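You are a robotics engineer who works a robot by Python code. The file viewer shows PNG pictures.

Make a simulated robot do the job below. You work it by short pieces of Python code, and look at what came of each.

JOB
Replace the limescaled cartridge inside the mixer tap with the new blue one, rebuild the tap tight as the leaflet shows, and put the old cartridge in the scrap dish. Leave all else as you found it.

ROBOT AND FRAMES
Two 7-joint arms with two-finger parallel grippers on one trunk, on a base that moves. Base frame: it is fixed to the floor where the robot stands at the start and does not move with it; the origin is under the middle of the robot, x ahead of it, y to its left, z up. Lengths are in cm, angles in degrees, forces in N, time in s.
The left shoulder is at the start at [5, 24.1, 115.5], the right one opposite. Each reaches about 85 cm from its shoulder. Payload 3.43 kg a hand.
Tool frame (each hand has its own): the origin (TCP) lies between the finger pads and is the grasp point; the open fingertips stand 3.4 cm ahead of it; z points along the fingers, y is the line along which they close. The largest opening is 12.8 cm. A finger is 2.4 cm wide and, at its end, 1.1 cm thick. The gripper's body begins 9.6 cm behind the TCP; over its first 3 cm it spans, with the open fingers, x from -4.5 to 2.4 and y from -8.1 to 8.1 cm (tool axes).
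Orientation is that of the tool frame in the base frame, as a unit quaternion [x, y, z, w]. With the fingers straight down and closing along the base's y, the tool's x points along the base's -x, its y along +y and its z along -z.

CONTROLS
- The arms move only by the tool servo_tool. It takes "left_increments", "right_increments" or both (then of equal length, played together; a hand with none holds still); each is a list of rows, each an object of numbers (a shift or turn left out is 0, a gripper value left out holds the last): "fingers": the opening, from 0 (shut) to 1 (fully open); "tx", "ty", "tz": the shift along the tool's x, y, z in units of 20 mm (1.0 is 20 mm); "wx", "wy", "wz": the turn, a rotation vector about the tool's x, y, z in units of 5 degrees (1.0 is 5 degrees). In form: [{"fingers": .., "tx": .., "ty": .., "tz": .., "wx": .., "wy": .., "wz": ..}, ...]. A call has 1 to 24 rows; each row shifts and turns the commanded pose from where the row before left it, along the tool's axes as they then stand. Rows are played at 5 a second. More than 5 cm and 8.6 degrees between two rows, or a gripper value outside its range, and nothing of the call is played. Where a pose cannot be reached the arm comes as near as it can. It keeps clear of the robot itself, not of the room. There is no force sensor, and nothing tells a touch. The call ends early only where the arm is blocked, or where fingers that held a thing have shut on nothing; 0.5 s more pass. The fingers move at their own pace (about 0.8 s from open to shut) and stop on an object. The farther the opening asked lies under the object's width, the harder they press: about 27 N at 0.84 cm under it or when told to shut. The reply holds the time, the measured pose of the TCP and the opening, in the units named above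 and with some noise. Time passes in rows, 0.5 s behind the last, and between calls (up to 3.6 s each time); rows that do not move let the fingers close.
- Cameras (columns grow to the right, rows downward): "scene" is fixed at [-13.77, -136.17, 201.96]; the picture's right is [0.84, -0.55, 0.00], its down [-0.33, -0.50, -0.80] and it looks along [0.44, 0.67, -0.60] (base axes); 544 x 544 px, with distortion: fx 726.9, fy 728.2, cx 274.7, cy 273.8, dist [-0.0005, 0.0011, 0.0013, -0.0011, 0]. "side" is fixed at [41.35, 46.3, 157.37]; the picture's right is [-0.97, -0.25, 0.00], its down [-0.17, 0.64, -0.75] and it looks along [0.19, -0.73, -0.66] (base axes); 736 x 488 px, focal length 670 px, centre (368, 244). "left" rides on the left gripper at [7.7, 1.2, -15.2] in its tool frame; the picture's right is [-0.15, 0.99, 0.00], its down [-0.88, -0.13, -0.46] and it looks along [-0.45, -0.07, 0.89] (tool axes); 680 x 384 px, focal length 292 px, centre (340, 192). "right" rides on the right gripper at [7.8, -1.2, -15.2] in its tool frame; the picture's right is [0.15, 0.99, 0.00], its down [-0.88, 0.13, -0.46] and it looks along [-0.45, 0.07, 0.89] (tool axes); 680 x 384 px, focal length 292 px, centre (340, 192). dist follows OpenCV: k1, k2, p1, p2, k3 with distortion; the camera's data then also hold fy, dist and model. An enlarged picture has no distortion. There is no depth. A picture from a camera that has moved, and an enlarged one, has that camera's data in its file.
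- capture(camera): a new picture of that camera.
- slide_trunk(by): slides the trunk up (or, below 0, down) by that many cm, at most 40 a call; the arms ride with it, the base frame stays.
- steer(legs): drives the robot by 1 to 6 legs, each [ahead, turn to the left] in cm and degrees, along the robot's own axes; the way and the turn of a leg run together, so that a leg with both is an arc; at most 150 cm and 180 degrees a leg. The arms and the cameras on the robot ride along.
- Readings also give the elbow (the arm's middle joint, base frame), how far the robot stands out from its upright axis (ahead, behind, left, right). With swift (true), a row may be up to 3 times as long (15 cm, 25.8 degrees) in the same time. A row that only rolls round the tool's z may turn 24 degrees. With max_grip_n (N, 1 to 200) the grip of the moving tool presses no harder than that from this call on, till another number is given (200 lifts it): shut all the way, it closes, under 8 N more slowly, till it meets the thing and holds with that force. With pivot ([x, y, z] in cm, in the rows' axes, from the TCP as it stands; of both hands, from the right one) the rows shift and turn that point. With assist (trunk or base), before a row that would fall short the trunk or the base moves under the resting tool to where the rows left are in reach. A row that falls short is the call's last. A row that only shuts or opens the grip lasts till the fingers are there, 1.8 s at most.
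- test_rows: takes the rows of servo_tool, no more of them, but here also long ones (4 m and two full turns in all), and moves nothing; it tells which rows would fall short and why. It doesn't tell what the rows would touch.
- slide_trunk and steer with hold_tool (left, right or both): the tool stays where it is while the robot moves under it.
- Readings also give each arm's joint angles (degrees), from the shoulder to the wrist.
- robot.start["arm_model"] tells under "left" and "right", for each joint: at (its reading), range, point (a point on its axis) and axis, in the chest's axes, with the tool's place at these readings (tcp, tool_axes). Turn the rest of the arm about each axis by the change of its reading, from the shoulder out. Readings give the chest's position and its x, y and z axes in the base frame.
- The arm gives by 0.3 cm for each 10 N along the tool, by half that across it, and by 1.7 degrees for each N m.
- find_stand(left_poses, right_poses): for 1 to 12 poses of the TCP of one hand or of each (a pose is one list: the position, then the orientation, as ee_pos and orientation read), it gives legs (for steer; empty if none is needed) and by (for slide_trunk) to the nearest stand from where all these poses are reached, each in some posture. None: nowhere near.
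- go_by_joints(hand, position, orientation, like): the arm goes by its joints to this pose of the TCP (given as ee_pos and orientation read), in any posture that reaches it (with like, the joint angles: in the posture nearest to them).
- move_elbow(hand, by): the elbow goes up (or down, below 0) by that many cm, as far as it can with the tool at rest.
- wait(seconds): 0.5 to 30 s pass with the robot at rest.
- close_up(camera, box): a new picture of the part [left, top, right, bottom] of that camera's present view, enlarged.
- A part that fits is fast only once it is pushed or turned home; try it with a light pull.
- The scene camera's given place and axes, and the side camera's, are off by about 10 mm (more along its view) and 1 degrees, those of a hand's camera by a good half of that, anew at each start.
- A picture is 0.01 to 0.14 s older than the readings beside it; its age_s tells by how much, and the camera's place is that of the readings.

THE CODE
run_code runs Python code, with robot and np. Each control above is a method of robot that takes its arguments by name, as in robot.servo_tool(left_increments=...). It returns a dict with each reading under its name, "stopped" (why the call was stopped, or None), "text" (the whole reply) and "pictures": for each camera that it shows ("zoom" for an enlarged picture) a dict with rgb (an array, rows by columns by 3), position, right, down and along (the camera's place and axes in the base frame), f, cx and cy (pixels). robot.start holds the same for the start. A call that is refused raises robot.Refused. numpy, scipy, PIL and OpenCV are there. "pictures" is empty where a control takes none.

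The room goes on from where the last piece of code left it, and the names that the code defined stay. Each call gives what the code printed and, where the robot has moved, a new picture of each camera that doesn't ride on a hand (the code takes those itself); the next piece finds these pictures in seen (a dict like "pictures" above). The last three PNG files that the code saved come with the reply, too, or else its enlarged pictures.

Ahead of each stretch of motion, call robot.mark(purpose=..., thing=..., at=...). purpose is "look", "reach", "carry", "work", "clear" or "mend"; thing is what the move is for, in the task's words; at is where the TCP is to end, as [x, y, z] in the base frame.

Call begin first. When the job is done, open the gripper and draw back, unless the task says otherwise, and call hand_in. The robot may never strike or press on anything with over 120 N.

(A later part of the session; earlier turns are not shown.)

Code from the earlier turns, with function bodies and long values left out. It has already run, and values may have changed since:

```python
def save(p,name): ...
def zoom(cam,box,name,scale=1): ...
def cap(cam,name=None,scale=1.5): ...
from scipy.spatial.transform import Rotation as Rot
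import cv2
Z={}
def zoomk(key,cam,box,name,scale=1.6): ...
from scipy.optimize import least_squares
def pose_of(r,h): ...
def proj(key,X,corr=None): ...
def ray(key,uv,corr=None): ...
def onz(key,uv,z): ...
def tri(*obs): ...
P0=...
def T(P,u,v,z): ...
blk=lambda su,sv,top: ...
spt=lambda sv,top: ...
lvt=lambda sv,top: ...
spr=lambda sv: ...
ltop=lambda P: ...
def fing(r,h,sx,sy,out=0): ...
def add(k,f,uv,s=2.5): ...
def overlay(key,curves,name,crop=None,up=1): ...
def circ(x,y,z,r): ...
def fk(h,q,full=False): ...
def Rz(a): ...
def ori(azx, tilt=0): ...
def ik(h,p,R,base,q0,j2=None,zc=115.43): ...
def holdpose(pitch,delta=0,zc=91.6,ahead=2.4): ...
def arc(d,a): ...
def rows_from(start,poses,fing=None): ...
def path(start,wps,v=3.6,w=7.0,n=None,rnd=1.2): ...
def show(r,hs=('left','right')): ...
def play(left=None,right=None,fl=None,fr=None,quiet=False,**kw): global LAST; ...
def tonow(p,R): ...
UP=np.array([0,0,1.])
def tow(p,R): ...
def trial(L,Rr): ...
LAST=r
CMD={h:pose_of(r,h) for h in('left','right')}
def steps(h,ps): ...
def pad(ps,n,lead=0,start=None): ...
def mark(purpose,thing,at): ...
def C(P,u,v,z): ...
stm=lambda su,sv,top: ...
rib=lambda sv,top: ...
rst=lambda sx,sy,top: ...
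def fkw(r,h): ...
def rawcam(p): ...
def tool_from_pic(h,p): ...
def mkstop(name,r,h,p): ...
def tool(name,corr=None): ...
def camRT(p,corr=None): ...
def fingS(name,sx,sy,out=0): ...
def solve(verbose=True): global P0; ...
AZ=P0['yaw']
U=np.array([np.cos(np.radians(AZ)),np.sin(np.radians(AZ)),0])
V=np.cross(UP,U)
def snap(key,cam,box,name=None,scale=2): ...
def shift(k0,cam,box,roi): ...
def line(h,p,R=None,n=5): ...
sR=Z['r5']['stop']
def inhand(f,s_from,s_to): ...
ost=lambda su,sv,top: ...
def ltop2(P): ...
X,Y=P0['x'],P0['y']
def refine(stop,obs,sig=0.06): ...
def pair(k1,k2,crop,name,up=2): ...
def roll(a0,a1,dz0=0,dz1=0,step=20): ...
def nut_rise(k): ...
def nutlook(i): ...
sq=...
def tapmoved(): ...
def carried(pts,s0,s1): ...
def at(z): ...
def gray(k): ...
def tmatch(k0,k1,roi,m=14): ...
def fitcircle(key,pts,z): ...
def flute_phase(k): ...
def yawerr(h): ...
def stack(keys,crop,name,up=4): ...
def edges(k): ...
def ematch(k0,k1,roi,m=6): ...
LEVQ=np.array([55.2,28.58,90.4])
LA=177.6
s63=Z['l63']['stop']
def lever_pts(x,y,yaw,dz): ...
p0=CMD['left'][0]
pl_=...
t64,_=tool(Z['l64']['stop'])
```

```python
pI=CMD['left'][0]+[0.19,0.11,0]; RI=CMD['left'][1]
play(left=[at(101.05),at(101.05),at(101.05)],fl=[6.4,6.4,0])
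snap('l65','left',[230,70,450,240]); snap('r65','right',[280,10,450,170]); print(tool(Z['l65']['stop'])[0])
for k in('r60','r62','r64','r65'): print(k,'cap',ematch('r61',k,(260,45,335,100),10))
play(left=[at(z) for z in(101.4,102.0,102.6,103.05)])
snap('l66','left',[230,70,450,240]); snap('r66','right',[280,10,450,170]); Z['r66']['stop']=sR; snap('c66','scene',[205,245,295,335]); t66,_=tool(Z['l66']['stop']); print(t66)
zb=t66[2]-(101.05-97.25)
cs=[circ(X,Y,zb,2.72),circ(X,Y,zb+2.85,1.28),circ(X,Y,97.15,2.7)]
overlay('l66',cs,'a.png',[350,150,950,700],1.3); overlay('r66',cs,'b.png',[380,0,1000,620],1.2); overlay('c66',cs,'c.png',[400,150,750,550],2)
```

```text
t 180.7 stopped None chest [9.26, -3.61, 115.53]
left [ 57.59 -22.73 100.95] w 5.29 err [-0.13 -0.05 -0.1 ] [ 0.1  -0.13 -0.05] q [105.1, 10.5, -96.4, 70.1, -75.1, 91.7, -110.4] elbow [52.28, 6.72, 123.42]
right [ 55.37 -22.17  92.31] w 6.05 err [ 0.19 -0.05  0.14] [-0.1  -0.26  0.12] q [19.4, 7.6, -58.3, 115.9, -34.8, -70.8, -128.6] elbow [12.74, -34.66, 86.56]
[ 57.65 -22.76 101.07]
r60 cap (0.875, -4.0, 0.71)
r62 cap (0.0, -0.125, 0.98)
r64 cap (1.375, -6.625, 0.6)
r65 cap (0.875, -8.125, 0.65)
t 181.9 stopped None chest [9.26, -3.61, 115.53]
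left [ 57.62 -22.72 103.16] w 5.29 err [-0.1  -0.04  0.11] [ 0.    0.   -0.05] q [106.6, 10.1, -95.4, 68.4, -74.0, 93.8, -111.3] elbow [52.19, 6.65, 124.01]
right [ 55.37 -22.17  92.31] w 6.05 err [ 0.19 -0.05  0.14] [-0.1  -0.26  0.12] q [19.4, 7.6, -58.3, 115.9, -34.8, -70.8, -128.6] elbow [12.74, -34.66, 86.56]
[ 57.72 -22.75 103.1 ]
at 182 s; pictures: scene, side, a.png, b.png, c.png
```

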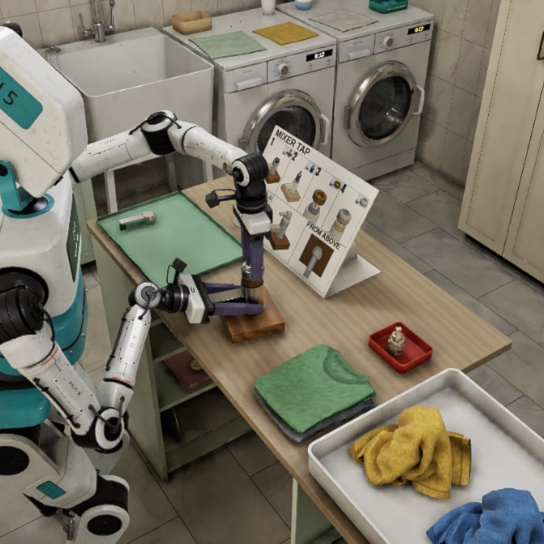

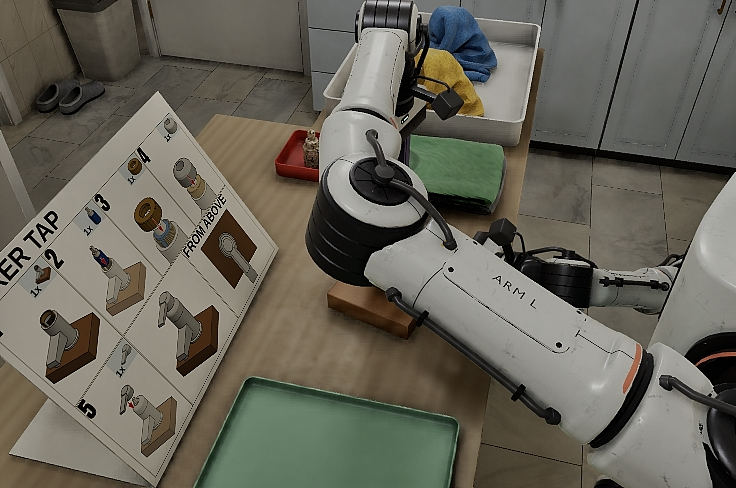

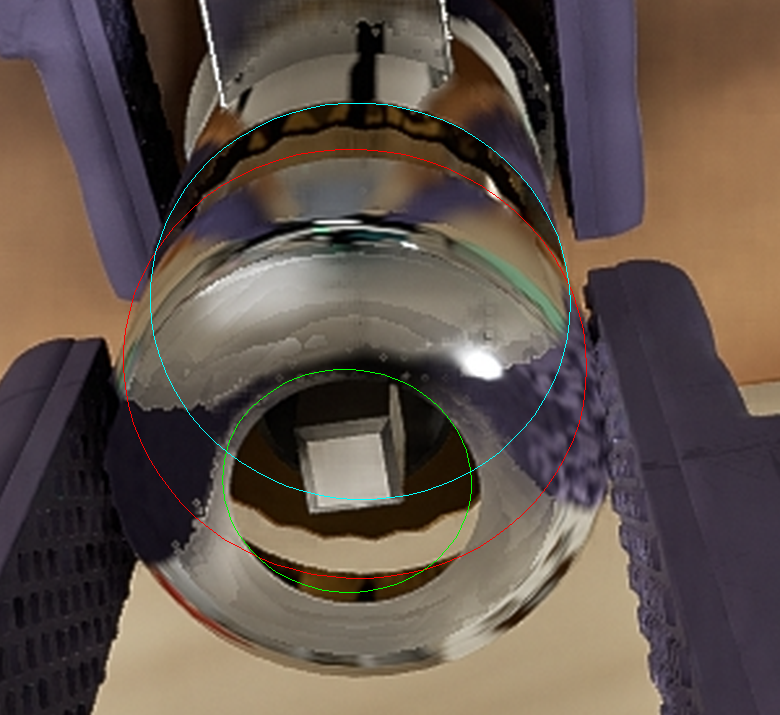

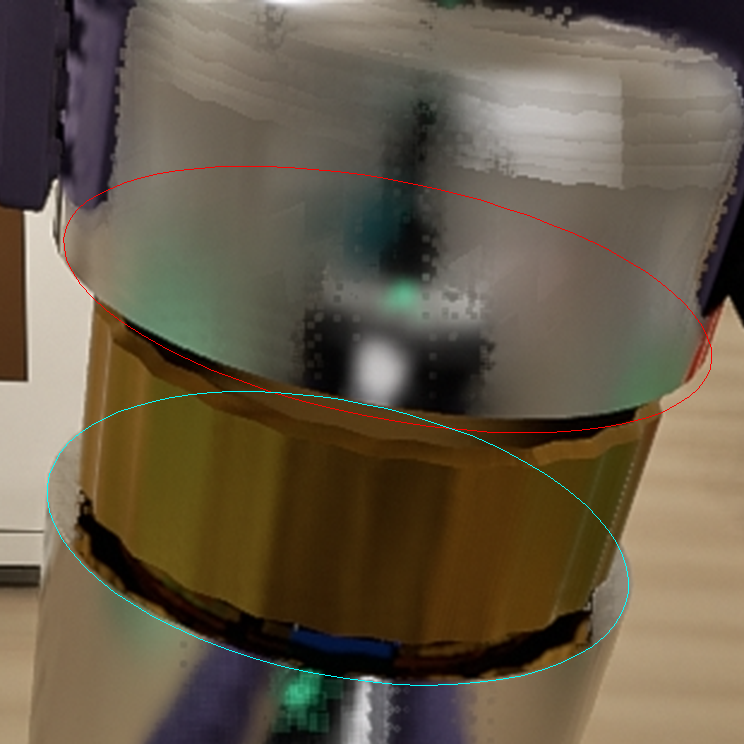

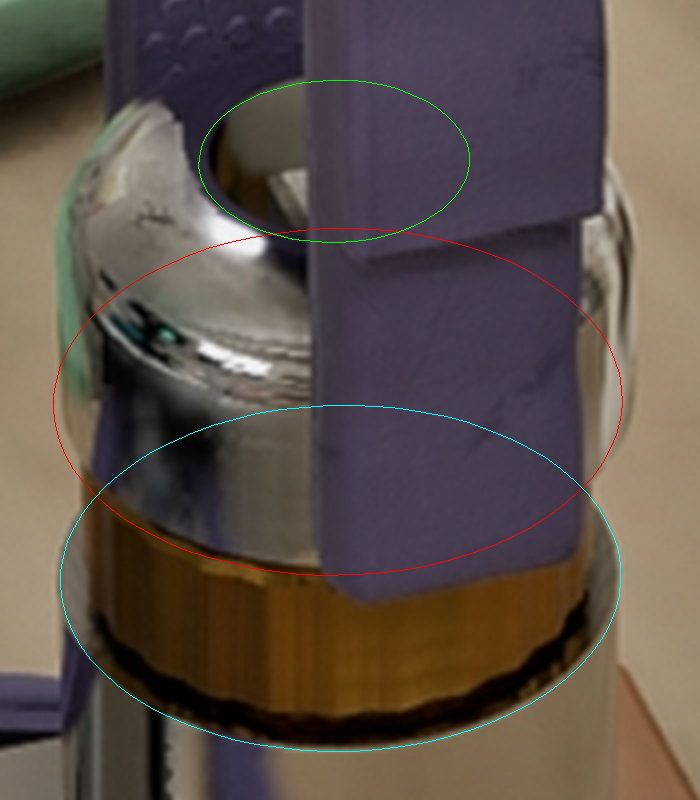

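```python
pI=pI+0.05*U+0.04*V
play(left=[at(z) for z in(102.8,102.45,102.0,101.55,101.2,100.9,100.6,100.3,100.0)])
snap('l67','left',[230,70,450,240]); snap('r67','right',[280,10,450,170]); t67,_=tool(Z['l67']['stop']); print(t67)
e=ematch('r61','r67',(260,45,335,100),10); print('cap',e)
if abs(e[1])<1.2 and e[2]>0.7 and not LAST['stopped']:
    play(left=[at(t67[2]-0.5),at(t67[2]-0.2),at(t67[2]-0.05)])
    snap('r68','right',[280,10,450,170]); print('cap',ematch('r61','r68',(260,45,335,100),10))
    mark('clear','dome cap',(X,Y,106))
    play(left=[CMD['left']]*3,fl=7.4)
    snap('r69','right',[280,10,450,170]); print('cap',ematch('r61','r69',(260,45,335,100),10))
    pair('r64','r69',(190,20,500,310),'a.png',2)
else: pair('r61','r67',(190,20,500,310),'a.png',2)
```

```text
t 184.1 stopped None chest [9.13, -3.57, 115.52]
left [ 57.56 -22.79 101.02] w 5.29 err [-0.1  -0.09  1.02] [-0.01 -0.11 -0.17] q [105.7, 10.4, -97.8, 70.0, -74.0, 90.7, -110.8] elbow [52.21, 6.75, 123.39]
right [ 55.36 -22.17  92.31] w 6.05 err [ 0.18 -0.05  0.14] [-0.1  -0.26  0.12] q [19.5, 7.6, -58.2, 115.7, -34.7, -70.8, -128.6] elbow [12.74, -34.66, 86.56]
[ 57.57 -22.78 101.  ]
cap (0.0, -0.125, 0.97)
t 184.8 stopped None chest [9.15, -3.6, 115.32]
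left [ 57.57 -22.79 101.02] w 5.29 err [-0.09 -0.09  0.07] [-0.01 -0.11 -0.17] q [105.8, 10.5, -97.7, 70.2, -73.9, 90.8, -110.6] elbow [52.36, 6.73, 123.54]
right [ 55.36 -22.17  92.31] w 6.05 err [ 0.18 -0.05  0.14] [-0.1  -0.26  0.12] q [19.5, 7.5, -58.3, 115.9, -34.8, -70.9, -128.7] elbow [12.74, -34.66, 86.56]
cap (0.125, -0.25, 0.96)
t 186.0 stopped None chest [9.17, -3.6, 115.35]
left [ 57.56 -22.78 101.04] w 7.43 err [-0.1  -0.08  0.09] [-0.01 -0.11 -0.17] q [105.8, 10.5, -97.7, 70.3, -73.9, 90.8, -110.6] elbow [52.31, 6.88, 123.52]
right [ 55.36 -22.17  92.31] w 6.05 err [ 0.18 -0.05  0.14] [-0.1  -0.26  0.12] q [19.4, 7.6, -58.3, 115.9, -34.8, -70.9, -128.7] elbow [12.74, -34.66, 86.56]
cap (0.0, -0.125, 0.94)
at 186 s; pictures: scene, side, a.png
```

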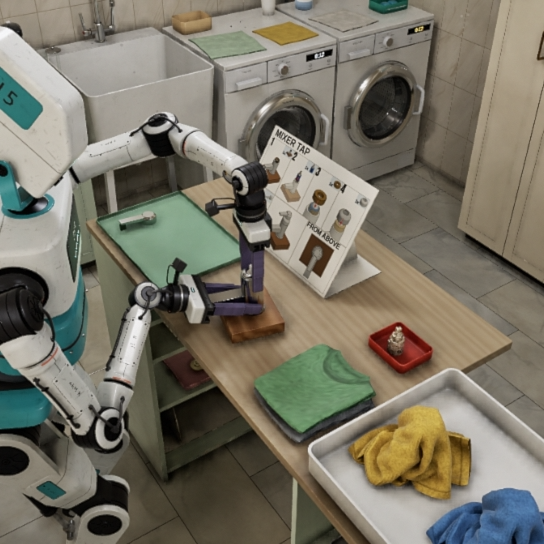

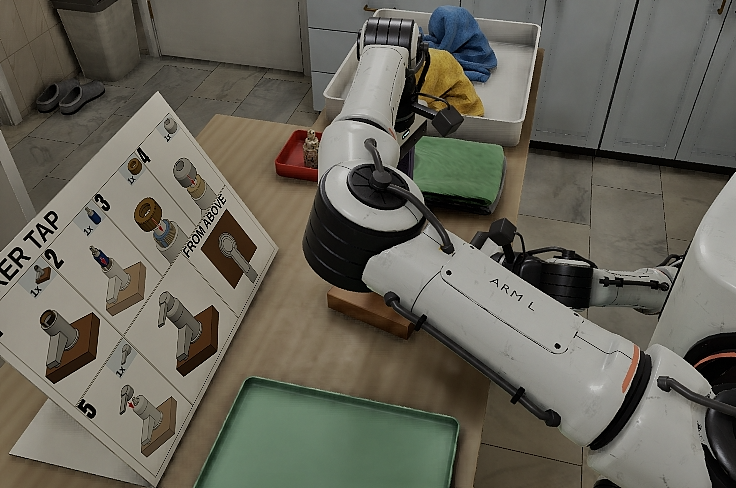

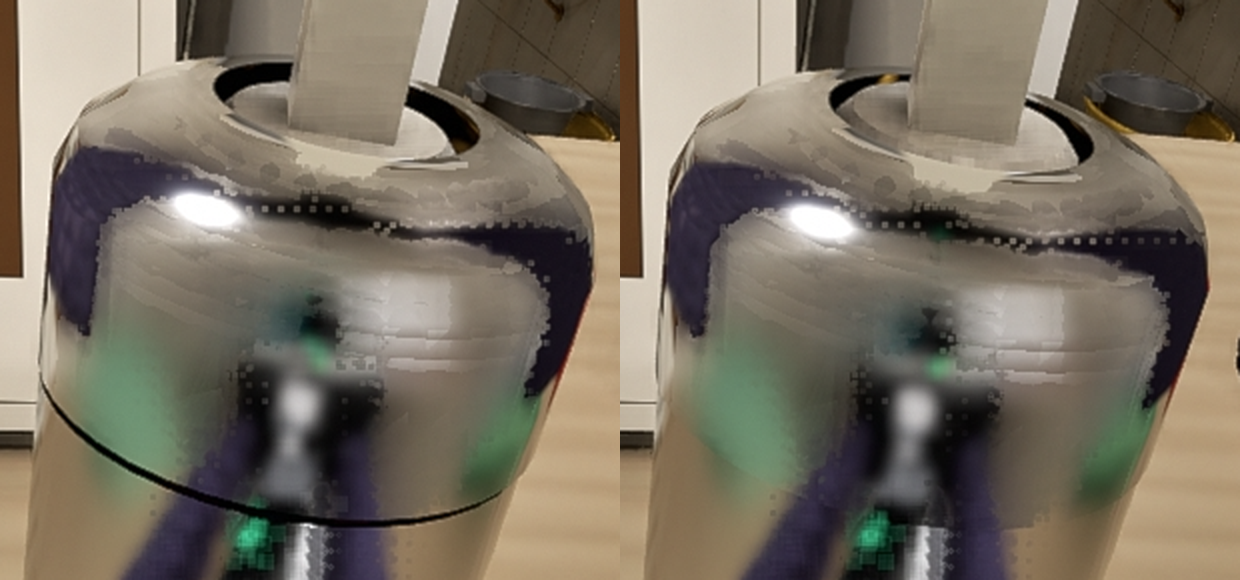

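```python
mark('reach','tap lever',LEVQ)
p0=CMD['left'][0]; q=LEVQ+[-0.18,0,0]
pl_=path(CMD['left'],[(p0+UP*6.5,ori(AZ)),((56,5,102),ori(173)),(q+UP*5.5,ori(LA)),(q,ori(LA))],rnd=1.5,n=22)
play(left=pl_,fl=[7.4]*6+[6.4]*16)
snap('l70','left',[200,0,480,260]); t70,_=tool(Z['l70']['stop']); print(t70)
overlay('l70',lever_pts(55.2,28.58,LA,-13.55),'a.png',[400,0,900,700],1.3)
snap('r70','right',[280,10,450,170]); print('cap',ematch('r61','r70',(260,45,335,100),10))
snap('s70','side',[340,195,430,277]); pair('s5','s70',(240,30,510,330),'c.png',2)
```

```text
t 190.8 stopped None chest [9.17, -3.6, 115.37]
left [55.14 28.61 90.27] w 6.41 err [ 0.12  0.03 -0.13] [ 0.12  0.23 -0.12] q [107.1, 106.3, -106.7, 120.5, -94.2, 92.5, -142.7] elbow [30.92, 46.24, 113.07]
right [ 55.37 -22.18  92.31] w 6.05 err [ 0.19 -0.06  0.14] [-0.08 -0.27  0.28] q [19.4, 7.6, -58.2, 116.0, -34.6, -70.8, -128.7] elbow [12.74, -34.66, 86.56]
[55.11 28.63 90.21]
cap (0.375, -0.125, 0.8)
at 191 s; pictures: scene, side, a.png, c.png
```

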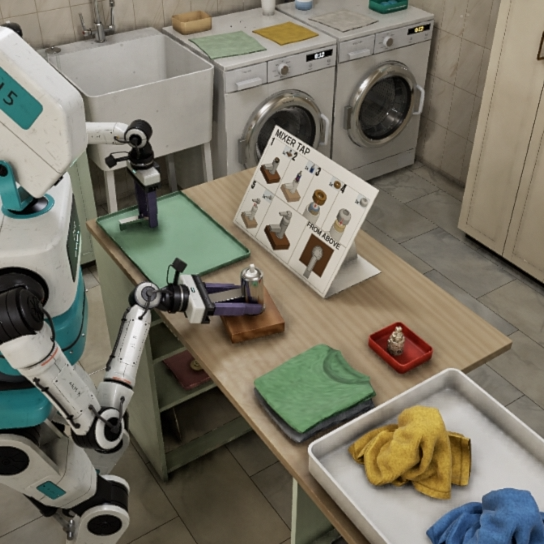

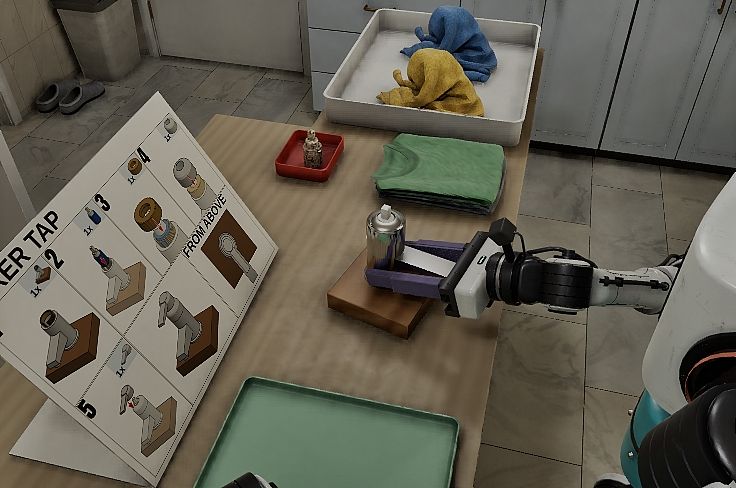

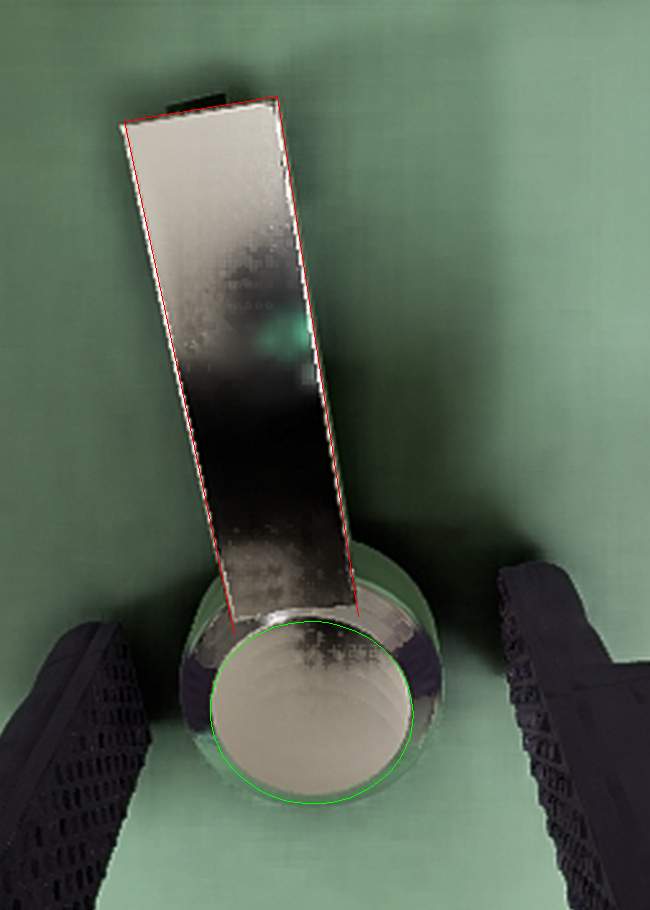

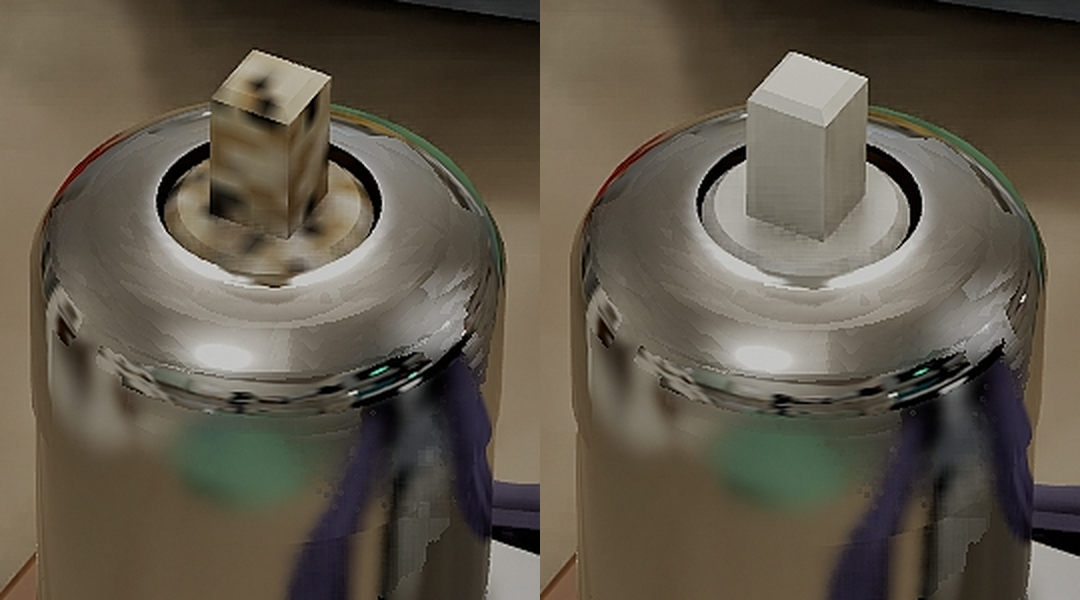

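```python
pn=CMD['left'][0]+[0,-0.05,0.08]
play(left=[(pn,ori(LA))]*2,fl=[5.5,0])
snap('l71','left',[200,0,480,260]); t71,_=tool(Z['l71']['stop']); print(t71)
if 4.1<LAST['left_width']<4.5:
    mark('carry','tap lever',(X,Y,103.9))
    pl_=path(CMD['left'],[(pn+UP*5.5,ori(LA)),((56,5,102.8),ori(173)),((X,Y,108.8),ori(AZ)),((X,Y,106.3),ori(AZ))],rnd=1.3,n=21)
    print(steps('left',pl_),[p for p,_ in pl_[-6:]])
    play(left=pl_)
    snap('l72','left',[200,0,480,260]); snap('r72','right',[280,0,520,135]); Z['r72']['stop']=sR; snap('c72','scene',[205,240,295,330]); t72,_=tool(Z['l72']['stop']); print(t72)
    dz=t72[2]-t71[2]-13.65; print(dz)
    cs=lever_pts(X,Y,AZ,dz)+[circ(X,Y,97.15,2.7),circ(X,Y,100.35+dz,2.2),[ost(a,b,1)(P0) for a,b in sq]]
    overlay('l72',cs,'a.png',[400,0,900,700],1.5); overlay('r72',cs[2:],'b.png'); overlay('c72',cs,'c.png',[80,80,750,600],1.8)
```

```text
t 192.1 stopped None chest [9.17, -3.6, 115.37]
left [55.01 28.58 90.37] w 4.31 err [-0.01  0.05 -0.11] [ 0.23  0.11 -0.12] q [107.1, 106.4, -106.5, 120.9, -94.2, 92.6, -142.5] elbow [30.9, 46.26, 112.9]
right [ 55.37 -22.18  92.31] w 6.05 err [ 0.19 -0.06  0.14] [-0.08 -0.27  0.28] q [19.4, 7.7, -58.2, 116.0, -34.6, -70.8, -128.7] elbow [12.74, -34.66, 86.56]
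[55.03 28.57 90.38]
(np.float64(3.3420539848157604), np.float64(0.8579565482228523)) [array([ 57.1 , -13.81, 106.86]), array([ 57.29, -17.07, 107.57]), array([ 57.48, -20.33, 108.26]), array([ 57.6 , -22.39, 108.1 ]), array([ 57.62, -22.76, 106.89]), array([ 57.63, -22.79, 106.3 ])]
t 196.6 stopped None chest [9.21, -3.59, 115.53]
left [ 57.77 -22.65 106.2 ] w 4.31 err [ 0.14  0.14 -0.1 ] [-0.11  0.01  0.17] q [109.4, 9.3, -94.3, 65.9, -72.0, 96.7, -112.2] elbow [51.57, 6.6, 125.66]
right [ 55.37 -22.17  92.3 ] w 6.05 err [ 0.19 -0.05  0.13] [-0.1  -0.26  0.12] q [19.0, 7.4, -57.9, 115.9, -35.0, -70.5, -128.9] elbow [12.69, -34.14, 86.75]
[ 57.72 -22.67 106.17]
2.142618423844814
at 197 s; pictures: scene, side, a.png, b.png, c.png
```

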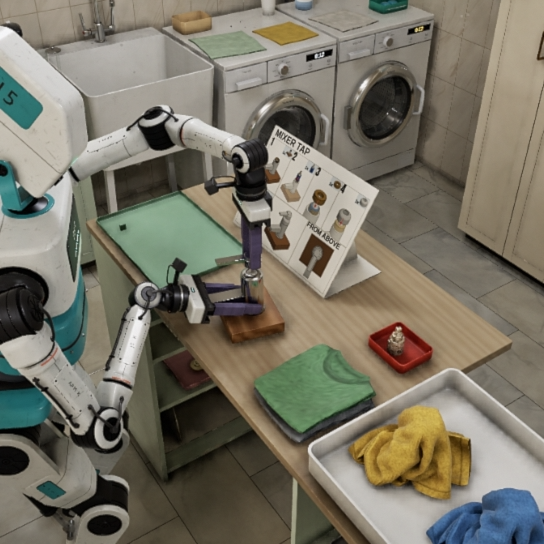

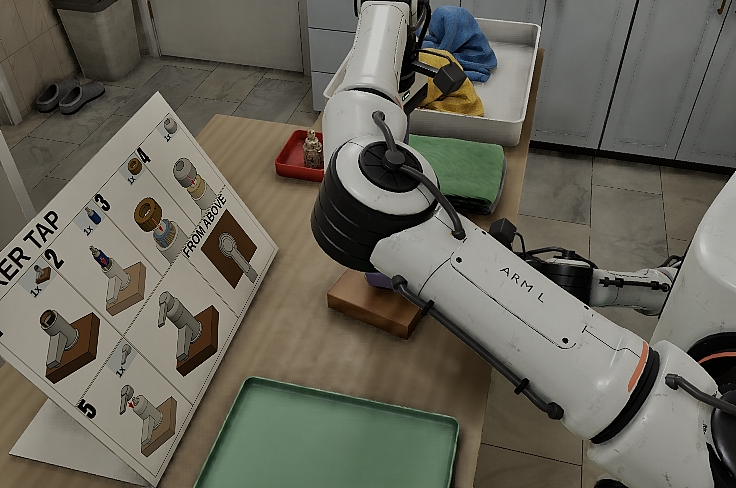

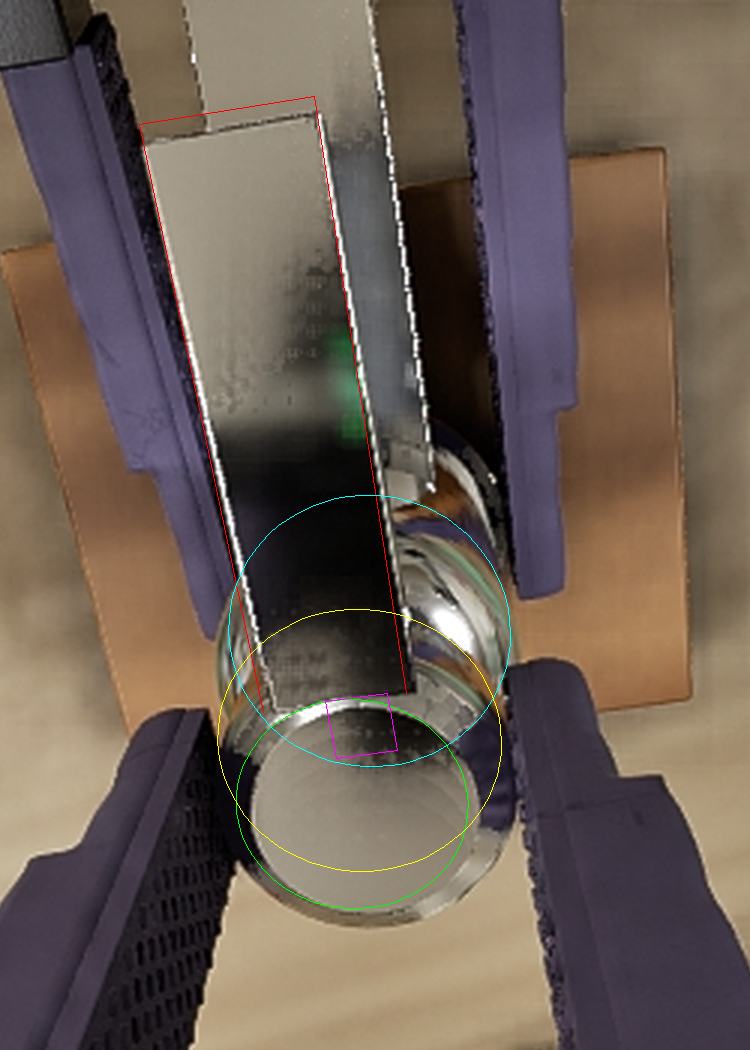

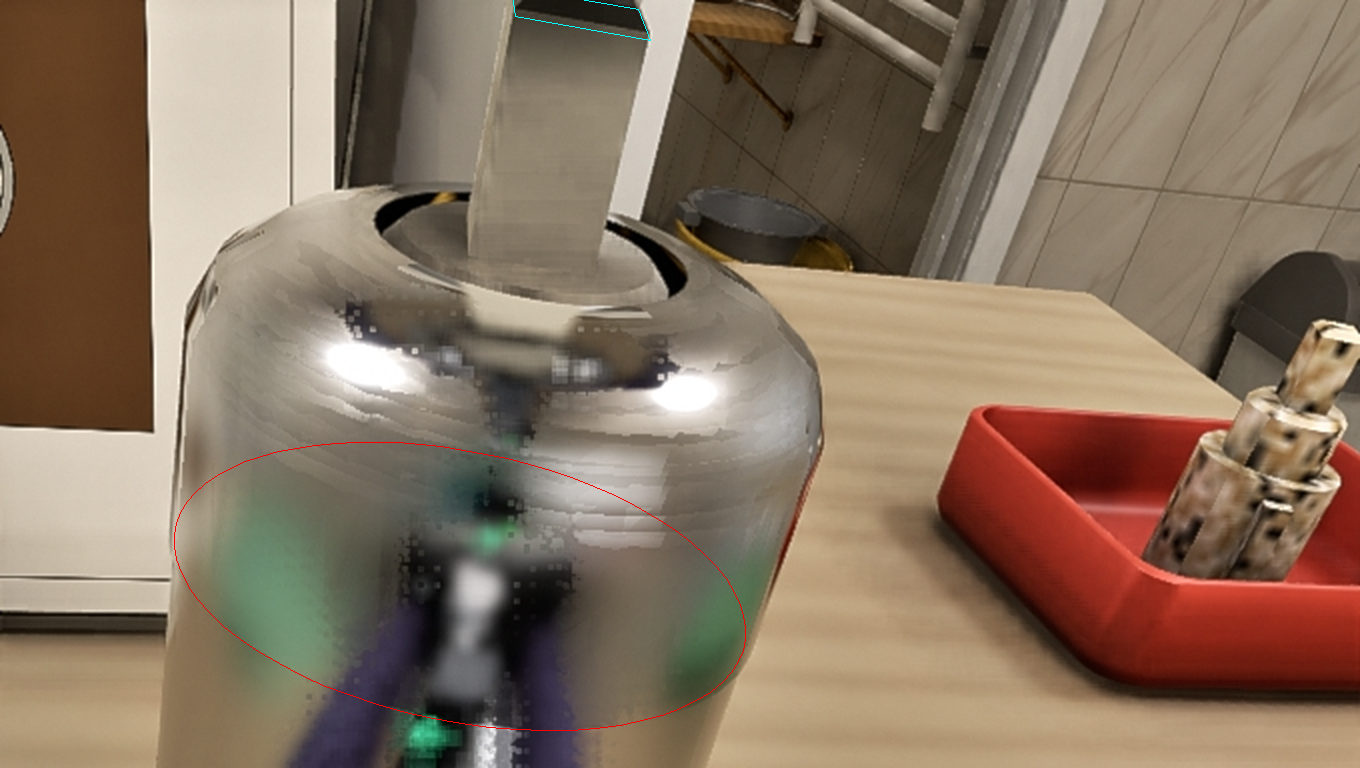

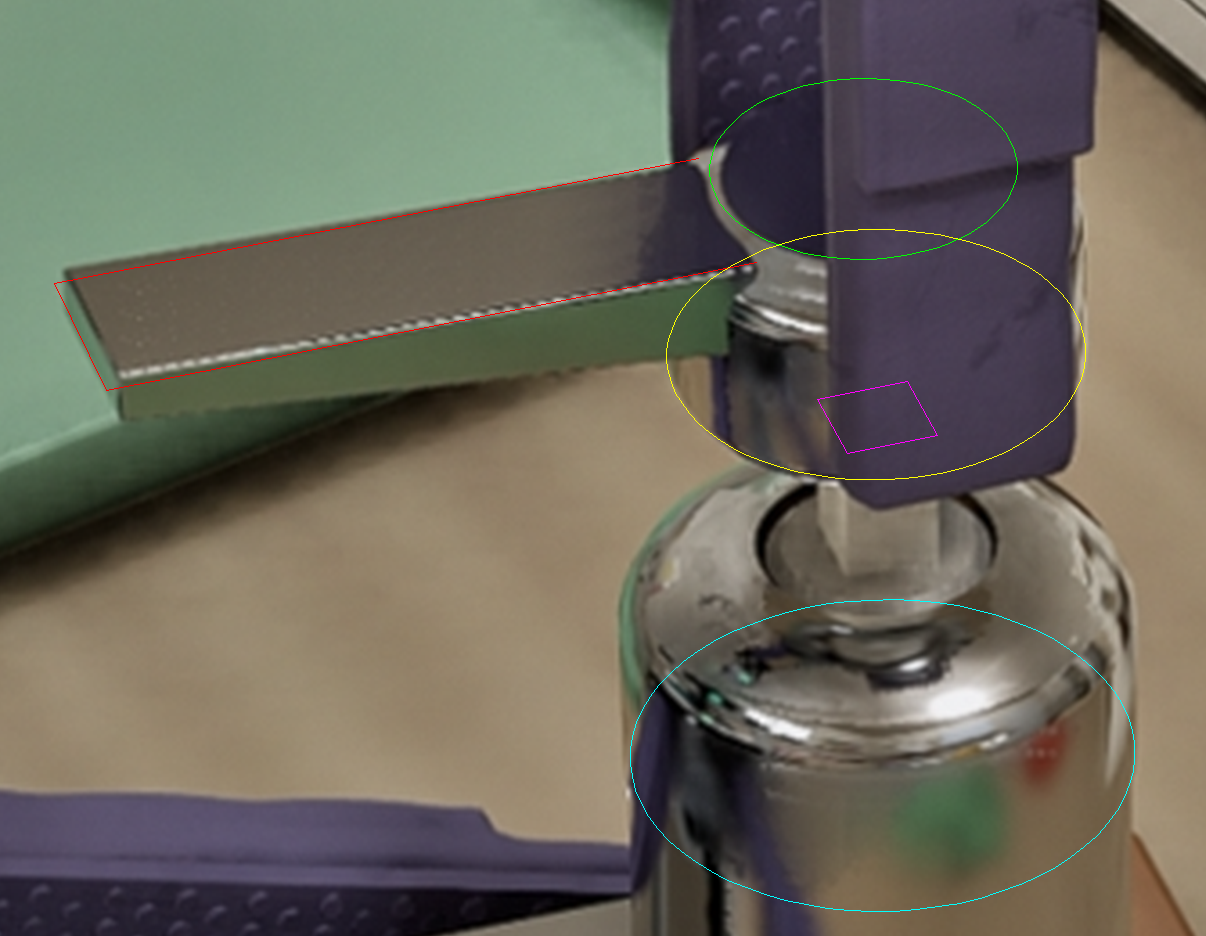

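```python
rootP,e1=tri(('s_tap',(775,130)),('c_tap',(527,189)),('r_tap',(725,690)),('l2',(570,397)),('l3',(554,394)))
rootM,e2=tri(('s_tap',(733,175)),('r_tap',(806,713)),('l2',(677,384)),('l3',(678,378)))
O=np.array([X,Y,100.2])
print([( (p-O)@U,(p-O)@V,p[2]) for p in(rootP,rootM)],e1,e2)
L=lambda a,b:(400+a/1.5,b/1.5); Cc=lambda a,b:(80+a/1.8,80+b/1.8)
s72=Z['l72']['stop']
refine(s72,[('l72',blk(1,-1,1)(P0),L(666,147),1.5),('l72',blk(-1,-1,1)(P0),L(691,698),1.5),('l72',blk(1,1,1)(P0),L(-1,252),2.5),('l72',spr(-1)(P0),L(433,489),2.5)])
lo=[('l72',lvt(1,1)(P0),L(143,143)),('l72',lvt(-1,1)(P0),L(318,112)),('l72',rootP,L(274,712)),('l72',rootM,L(414,692)),('l72',ltop2(P0),L(365.5,808.5)),
    ('c72',lvt(-1,1)(P0),Cc(63,271)),('c72',lvt(1,1)(P0),Cc(118,376)),('c72',lvt(1,0)(P0),Cc(119,420)),('c72',rootP,Cc(757,268))]
def fitlever(lo):
    def res(x):
        R=Rot.from_rotvec(np.radians(x[3]*U+x[4]*V+x[5]*UP)).as_matrix()
        return np.concatenate([(proj(k,O+R@(p-O)+x[0]*U+x[1]*V+x[2]*UP)-uv)/1.2 for k,p,uv in lo]+[[x[3]/0.3]])
    s=least_squares(res,np.zeros(6)); print('lever u,v,z, rot about u,v,z',s.x,np.sqrt(np.diag(np.linalg.inv(s.jac.T@s.jac))),s.fun.round(1)); return s.x
xl=fitlever(lo)
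```

```text
[(np.float64(1.7456486501978756), np.float64(0.9957565197397932), np.float64(102.58635164873155)), (np.float64(1.7554093968685966), np.float64(-0.9723913878271534), np.float64(102.62192996547881))] [np.float64(0.04), np.float64(0.02), np.float64(0.05), np.float64(0.04), np.float64(0.04)] [np.float64(0.01), np.float64(0.03), np.float64(0.02), np.float64(0.02)]
refined L@196.6 [-0.   -0.01 -0.01 -0.    0.   -0.01] res [ 0.   0.6 -0.1  0.4  0.1  0.3  0.  -1.9]
lever u,v,z, rot about u,v,z [-0.06 -0.15  1.96 -0.01 -2.05  0.81] [0.01 0.02 0.03 0.29 0.23 0.14] [ 0.4 -0.8  0.2 -0.8 -1.1 -1.3  0.8 -1.8 -0.3  1.7  1.6 -0.4  1.5 -0.
  1.3 -0.  -1.1 -0.2 -0. ]
at 197 s; pictures: none, as the robot has not moved
```

```python
Rfix=Rot.from_rotvec(np.radians(-xl[4]*V-xl[5]*UP)).as_matrix()
piv=O+xl[0]*U+xl[1]*V+xl[2]*UP; t72,_=tool(s72)
dp=piv+Rfix@(t72-piv)+(-0.035-xl[0])*U+(-0.02-xl[1])*V-t72; print(dp)
pI=CMD['left'][0]+dp; RI=Rfix@CMD['left'][1]
play(left=line('left',at(106.15)[0],RI,n=3))
snap('l73','left',[200,0,480,260]); snap('c73','scene',[205,240,295,330]); t73,_=tool(Z['l73']['stop']); print(t73)
# follow the same points by template
def track(k0,k1,uv,h=9):
    x,y=int(round(uv[0]/2)),int(round(uv[1]/2)); d=tmatch(k0,k1,(x-h,y-h,x+h,y+h),22); return (uv[0]+2*d[0],uv[1]+2*d[1]),d[2]
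ob=[(blk(1,-1,1)(P0),L(666,147)),(blk(-1,-1,1)(P0),L(691,698)),(blk(1,1,1)(P0),L(-1,252))]
refine(Z['l73']['stop'],[('l73',p,track('l72','l73',uv)[0],1.5) for p,uv in ob])
lo2=[(k[0]+'73',p,track(k,k[0]+'73',uv)[0] if k[0]=='c' else uv) for k,p,uv in lo]; print([track(k,k[0]+'73',uv) for k,p,uv in lo])
xl2=fitlever(lo2)
cs=lever_pts(X,Y,AZ,xl2[2])+[circ(X,Y,97.15,2.7)]
overlay('l73',cs,'a.png',[400,0,900,700],1.3); overlay('c73',cs,'c.png',[80,80,750,600],1.5)
```

```text
[-0.19 -0.08 -0.  ]
t 197.4 stopped None chest [9.2, -3.58, 115.53]
left [ 57.43 -22.78 106.24] w 4.31 err [-0.    0.09  0.09] [ 0.07  0.31 -0.06] q [109.8, 10.0, -94.5, 68.5, -73.1, 95.5, -111.5] elbow [51.92, 6.81, 125.8]
right [ 55.37 -22.17  92.3 ] w 6.05 err [ 0.19 -0.05  0.13] [-0.1  -0.26  0.12] q [19.0, 7.4, -57.9, 115.8, -35.0, -70.5, -129.0] elbow [12.69, -34.14, 86.75]
[ 57.47 -22.72 106.18]
refined L@197.4 [-0.02 -0.01  0.01  0.05 -0.06 -0.  ] res [ 0.1  0.8  0.  -1.  -0.6  0.8]
[((494.3333333333333, 95.33333333333333), 0.943), ((612.0, 74.16666666666667), 0.788), ((582.6666666666666, 474.6666666666667), 0.979), ((676.0, 461.3333333333333), 0.989), ((643.6666666666666, 539.0), 0.992), ((109.0, 248.55555555555554), 0.991), ((139.05555555555554, 306.3888888888889), 0.874), ((131.61111111111111, 317.3333333333333), 0.793), ((495.05555555555554, 241.38888888888889), 0.844)]
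lever u,v,z, rot about u,v,z [ 0.02  0.04  1.9   0.12 -0.71 -0.37] [0.01 0.02 0.03 0.29 0.23 0.14] [ 0.8 -1.9  0.7 -1.5 -1.7 -3.   0.  -3.2 -1.2 -0.1  2.1 -4.8  0.7 -3.8
  7.6  7.4 -0.9 -2.1  0.4]
at 197 s; pictures: scene, side, a.png, c.png
```

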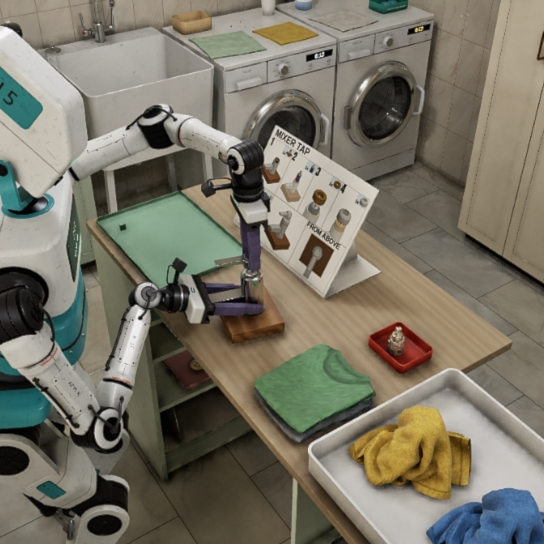

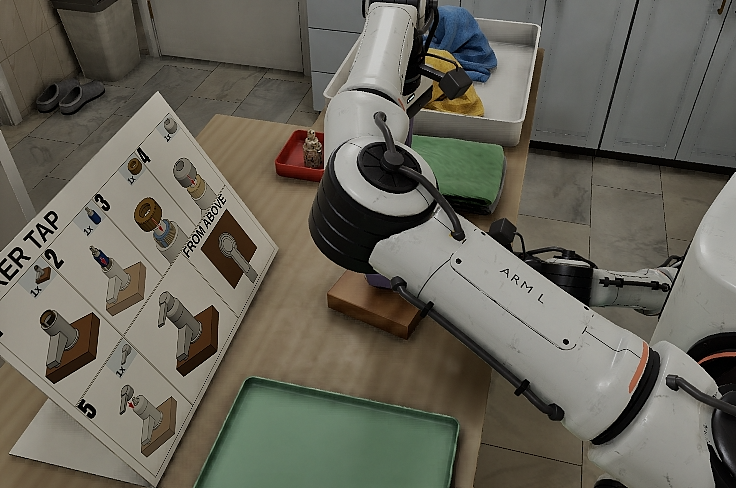

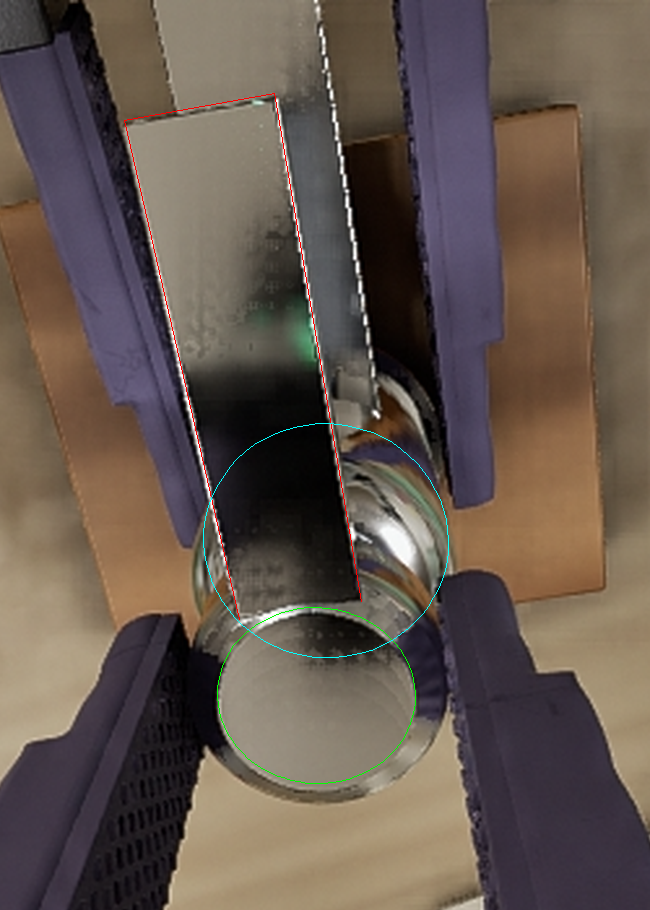

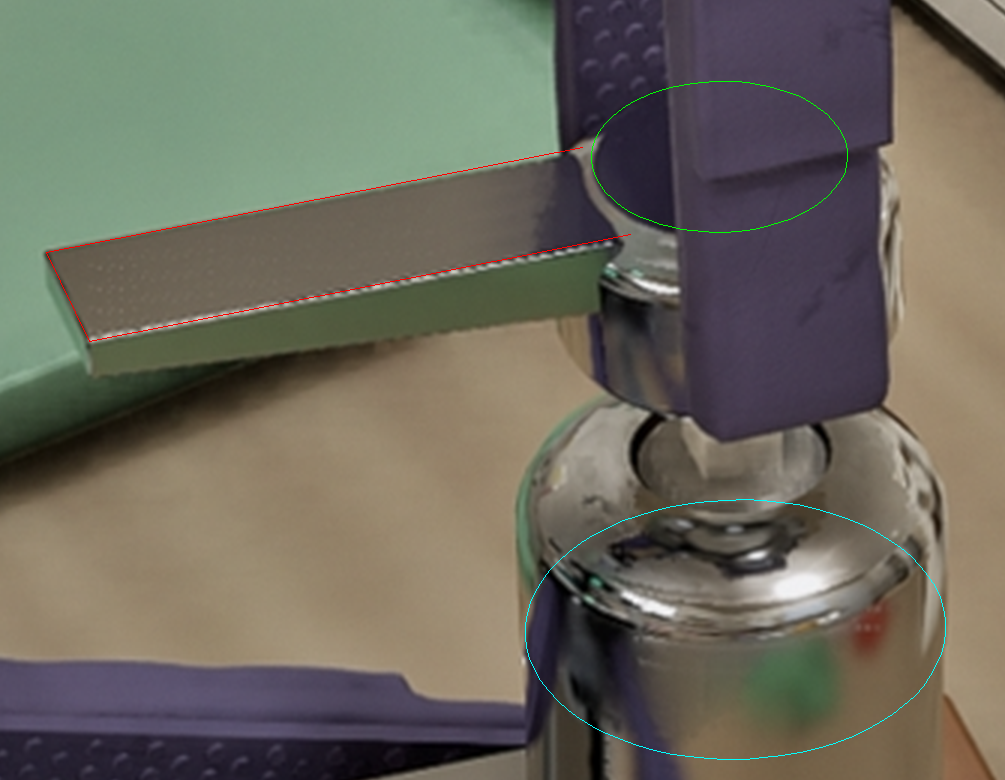

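```python
snap('s74','side',[310,180,480,345]);snap('c74','scene',[205,245,295,335]);snap('r74','right',[200,0,520,250])
for a,b in (('s_tap','s74'),('c3','c74'),('r3','r74')): print(np.asarray(Z[a]['rgb']).shape,np.asarray(Z[b]['rgb']).shape)
def full(k): 
    h,w=np.asarray(Z[k]['rgb']).shape[:2]; return (0,0,w,h)
pair('s_tap','s74',full('s74'),'a.png',1);pair('c3','c74',full('c74'),'b.png',1);pair('r3','r74',full('r74'),'c.png',1)
```

```text
(488, 736, 3) (488, 736, 3)
(544, 544, 3) (544, 544, 3)
(384, 680, 3) (384, 680, 3)
at 197 s; pictures: a.png, b.png, c.png
```

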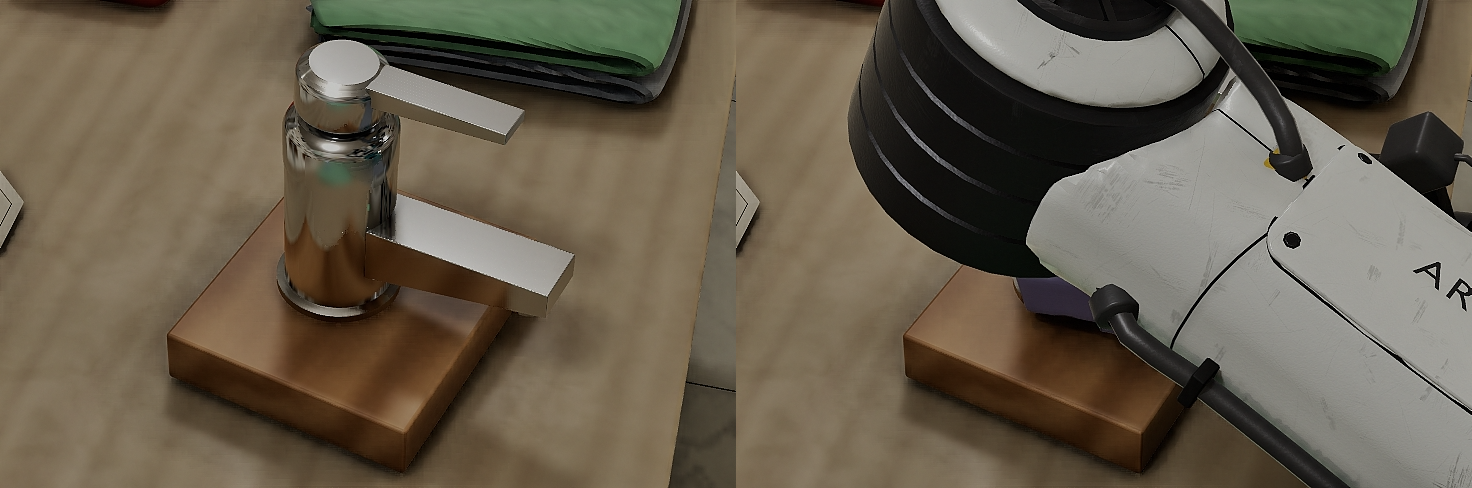

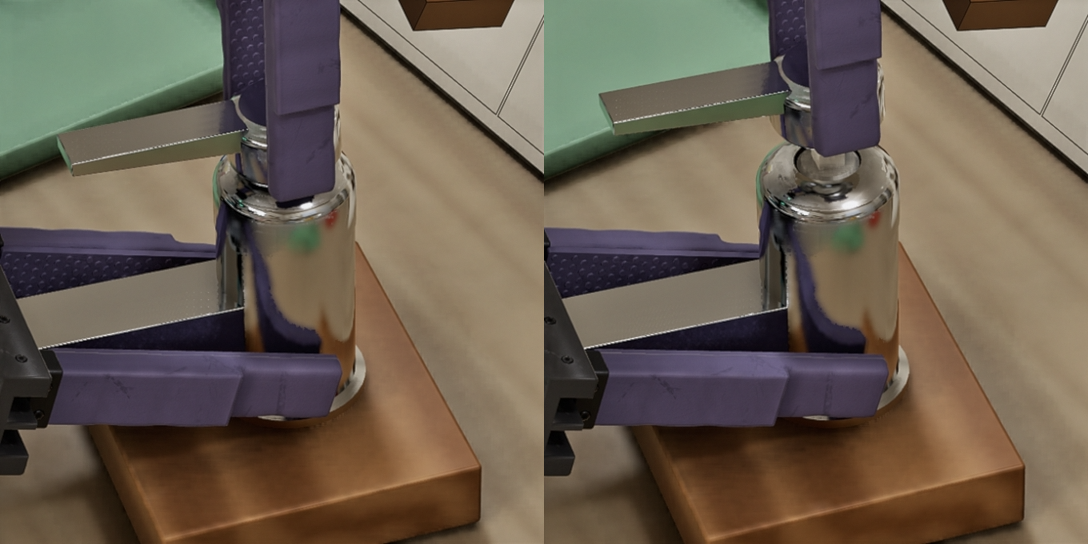

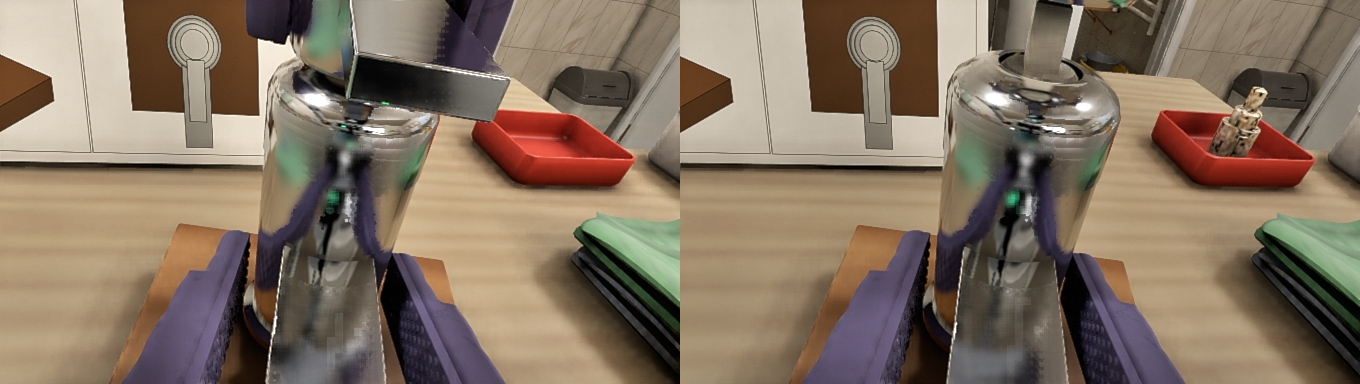

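```python
pI=pI-0.03*U-0.04*V
mark('work','tap lever',at(104.3)[0])
r=play(left=[at(z) for z in (106.05,105.85,105.65,105.45,105.3)])
snap('c75','scene',[205,245,295,335]);snap('r75','right',[200,0,520,250]);snap('l75','left',[200,100,480,300])
print(tool(Z['l75']['stop'])[0], CMD['left'][0])
pair('c3','c75',full('c74'),'b.png',1);pair('r3','r75',full('r74'),'c.png',1)
```

```text
t 198.5 stopped None chest [9.17, -3.55, 115.54]
left [ 57.57 -22.7  105.56] w 4.31 err [0.1  0.14 0.26] [0.07 0.31 0.06] q [109.3, 9.9, -94.6, 68.6, -73.5, 95.1, -111.4] elbow [51.56, 6.73, 125.67]
right [ 55.37 -22.17  92.3 ] w 6.05 err [ 0.19 -0.05  0.13] [-0.1  -0.26  0.12] q [19.0, 7.4, -57.9, 115.8, -35.0, -70.5, -128.9] elbow [12.69, -34.14, 86.75]
[ 57.52 -22.75 105.61] [ 57.47 -22.84 105.3 ]
at 199 s; pictures: scene, side, b.png, c.png
```

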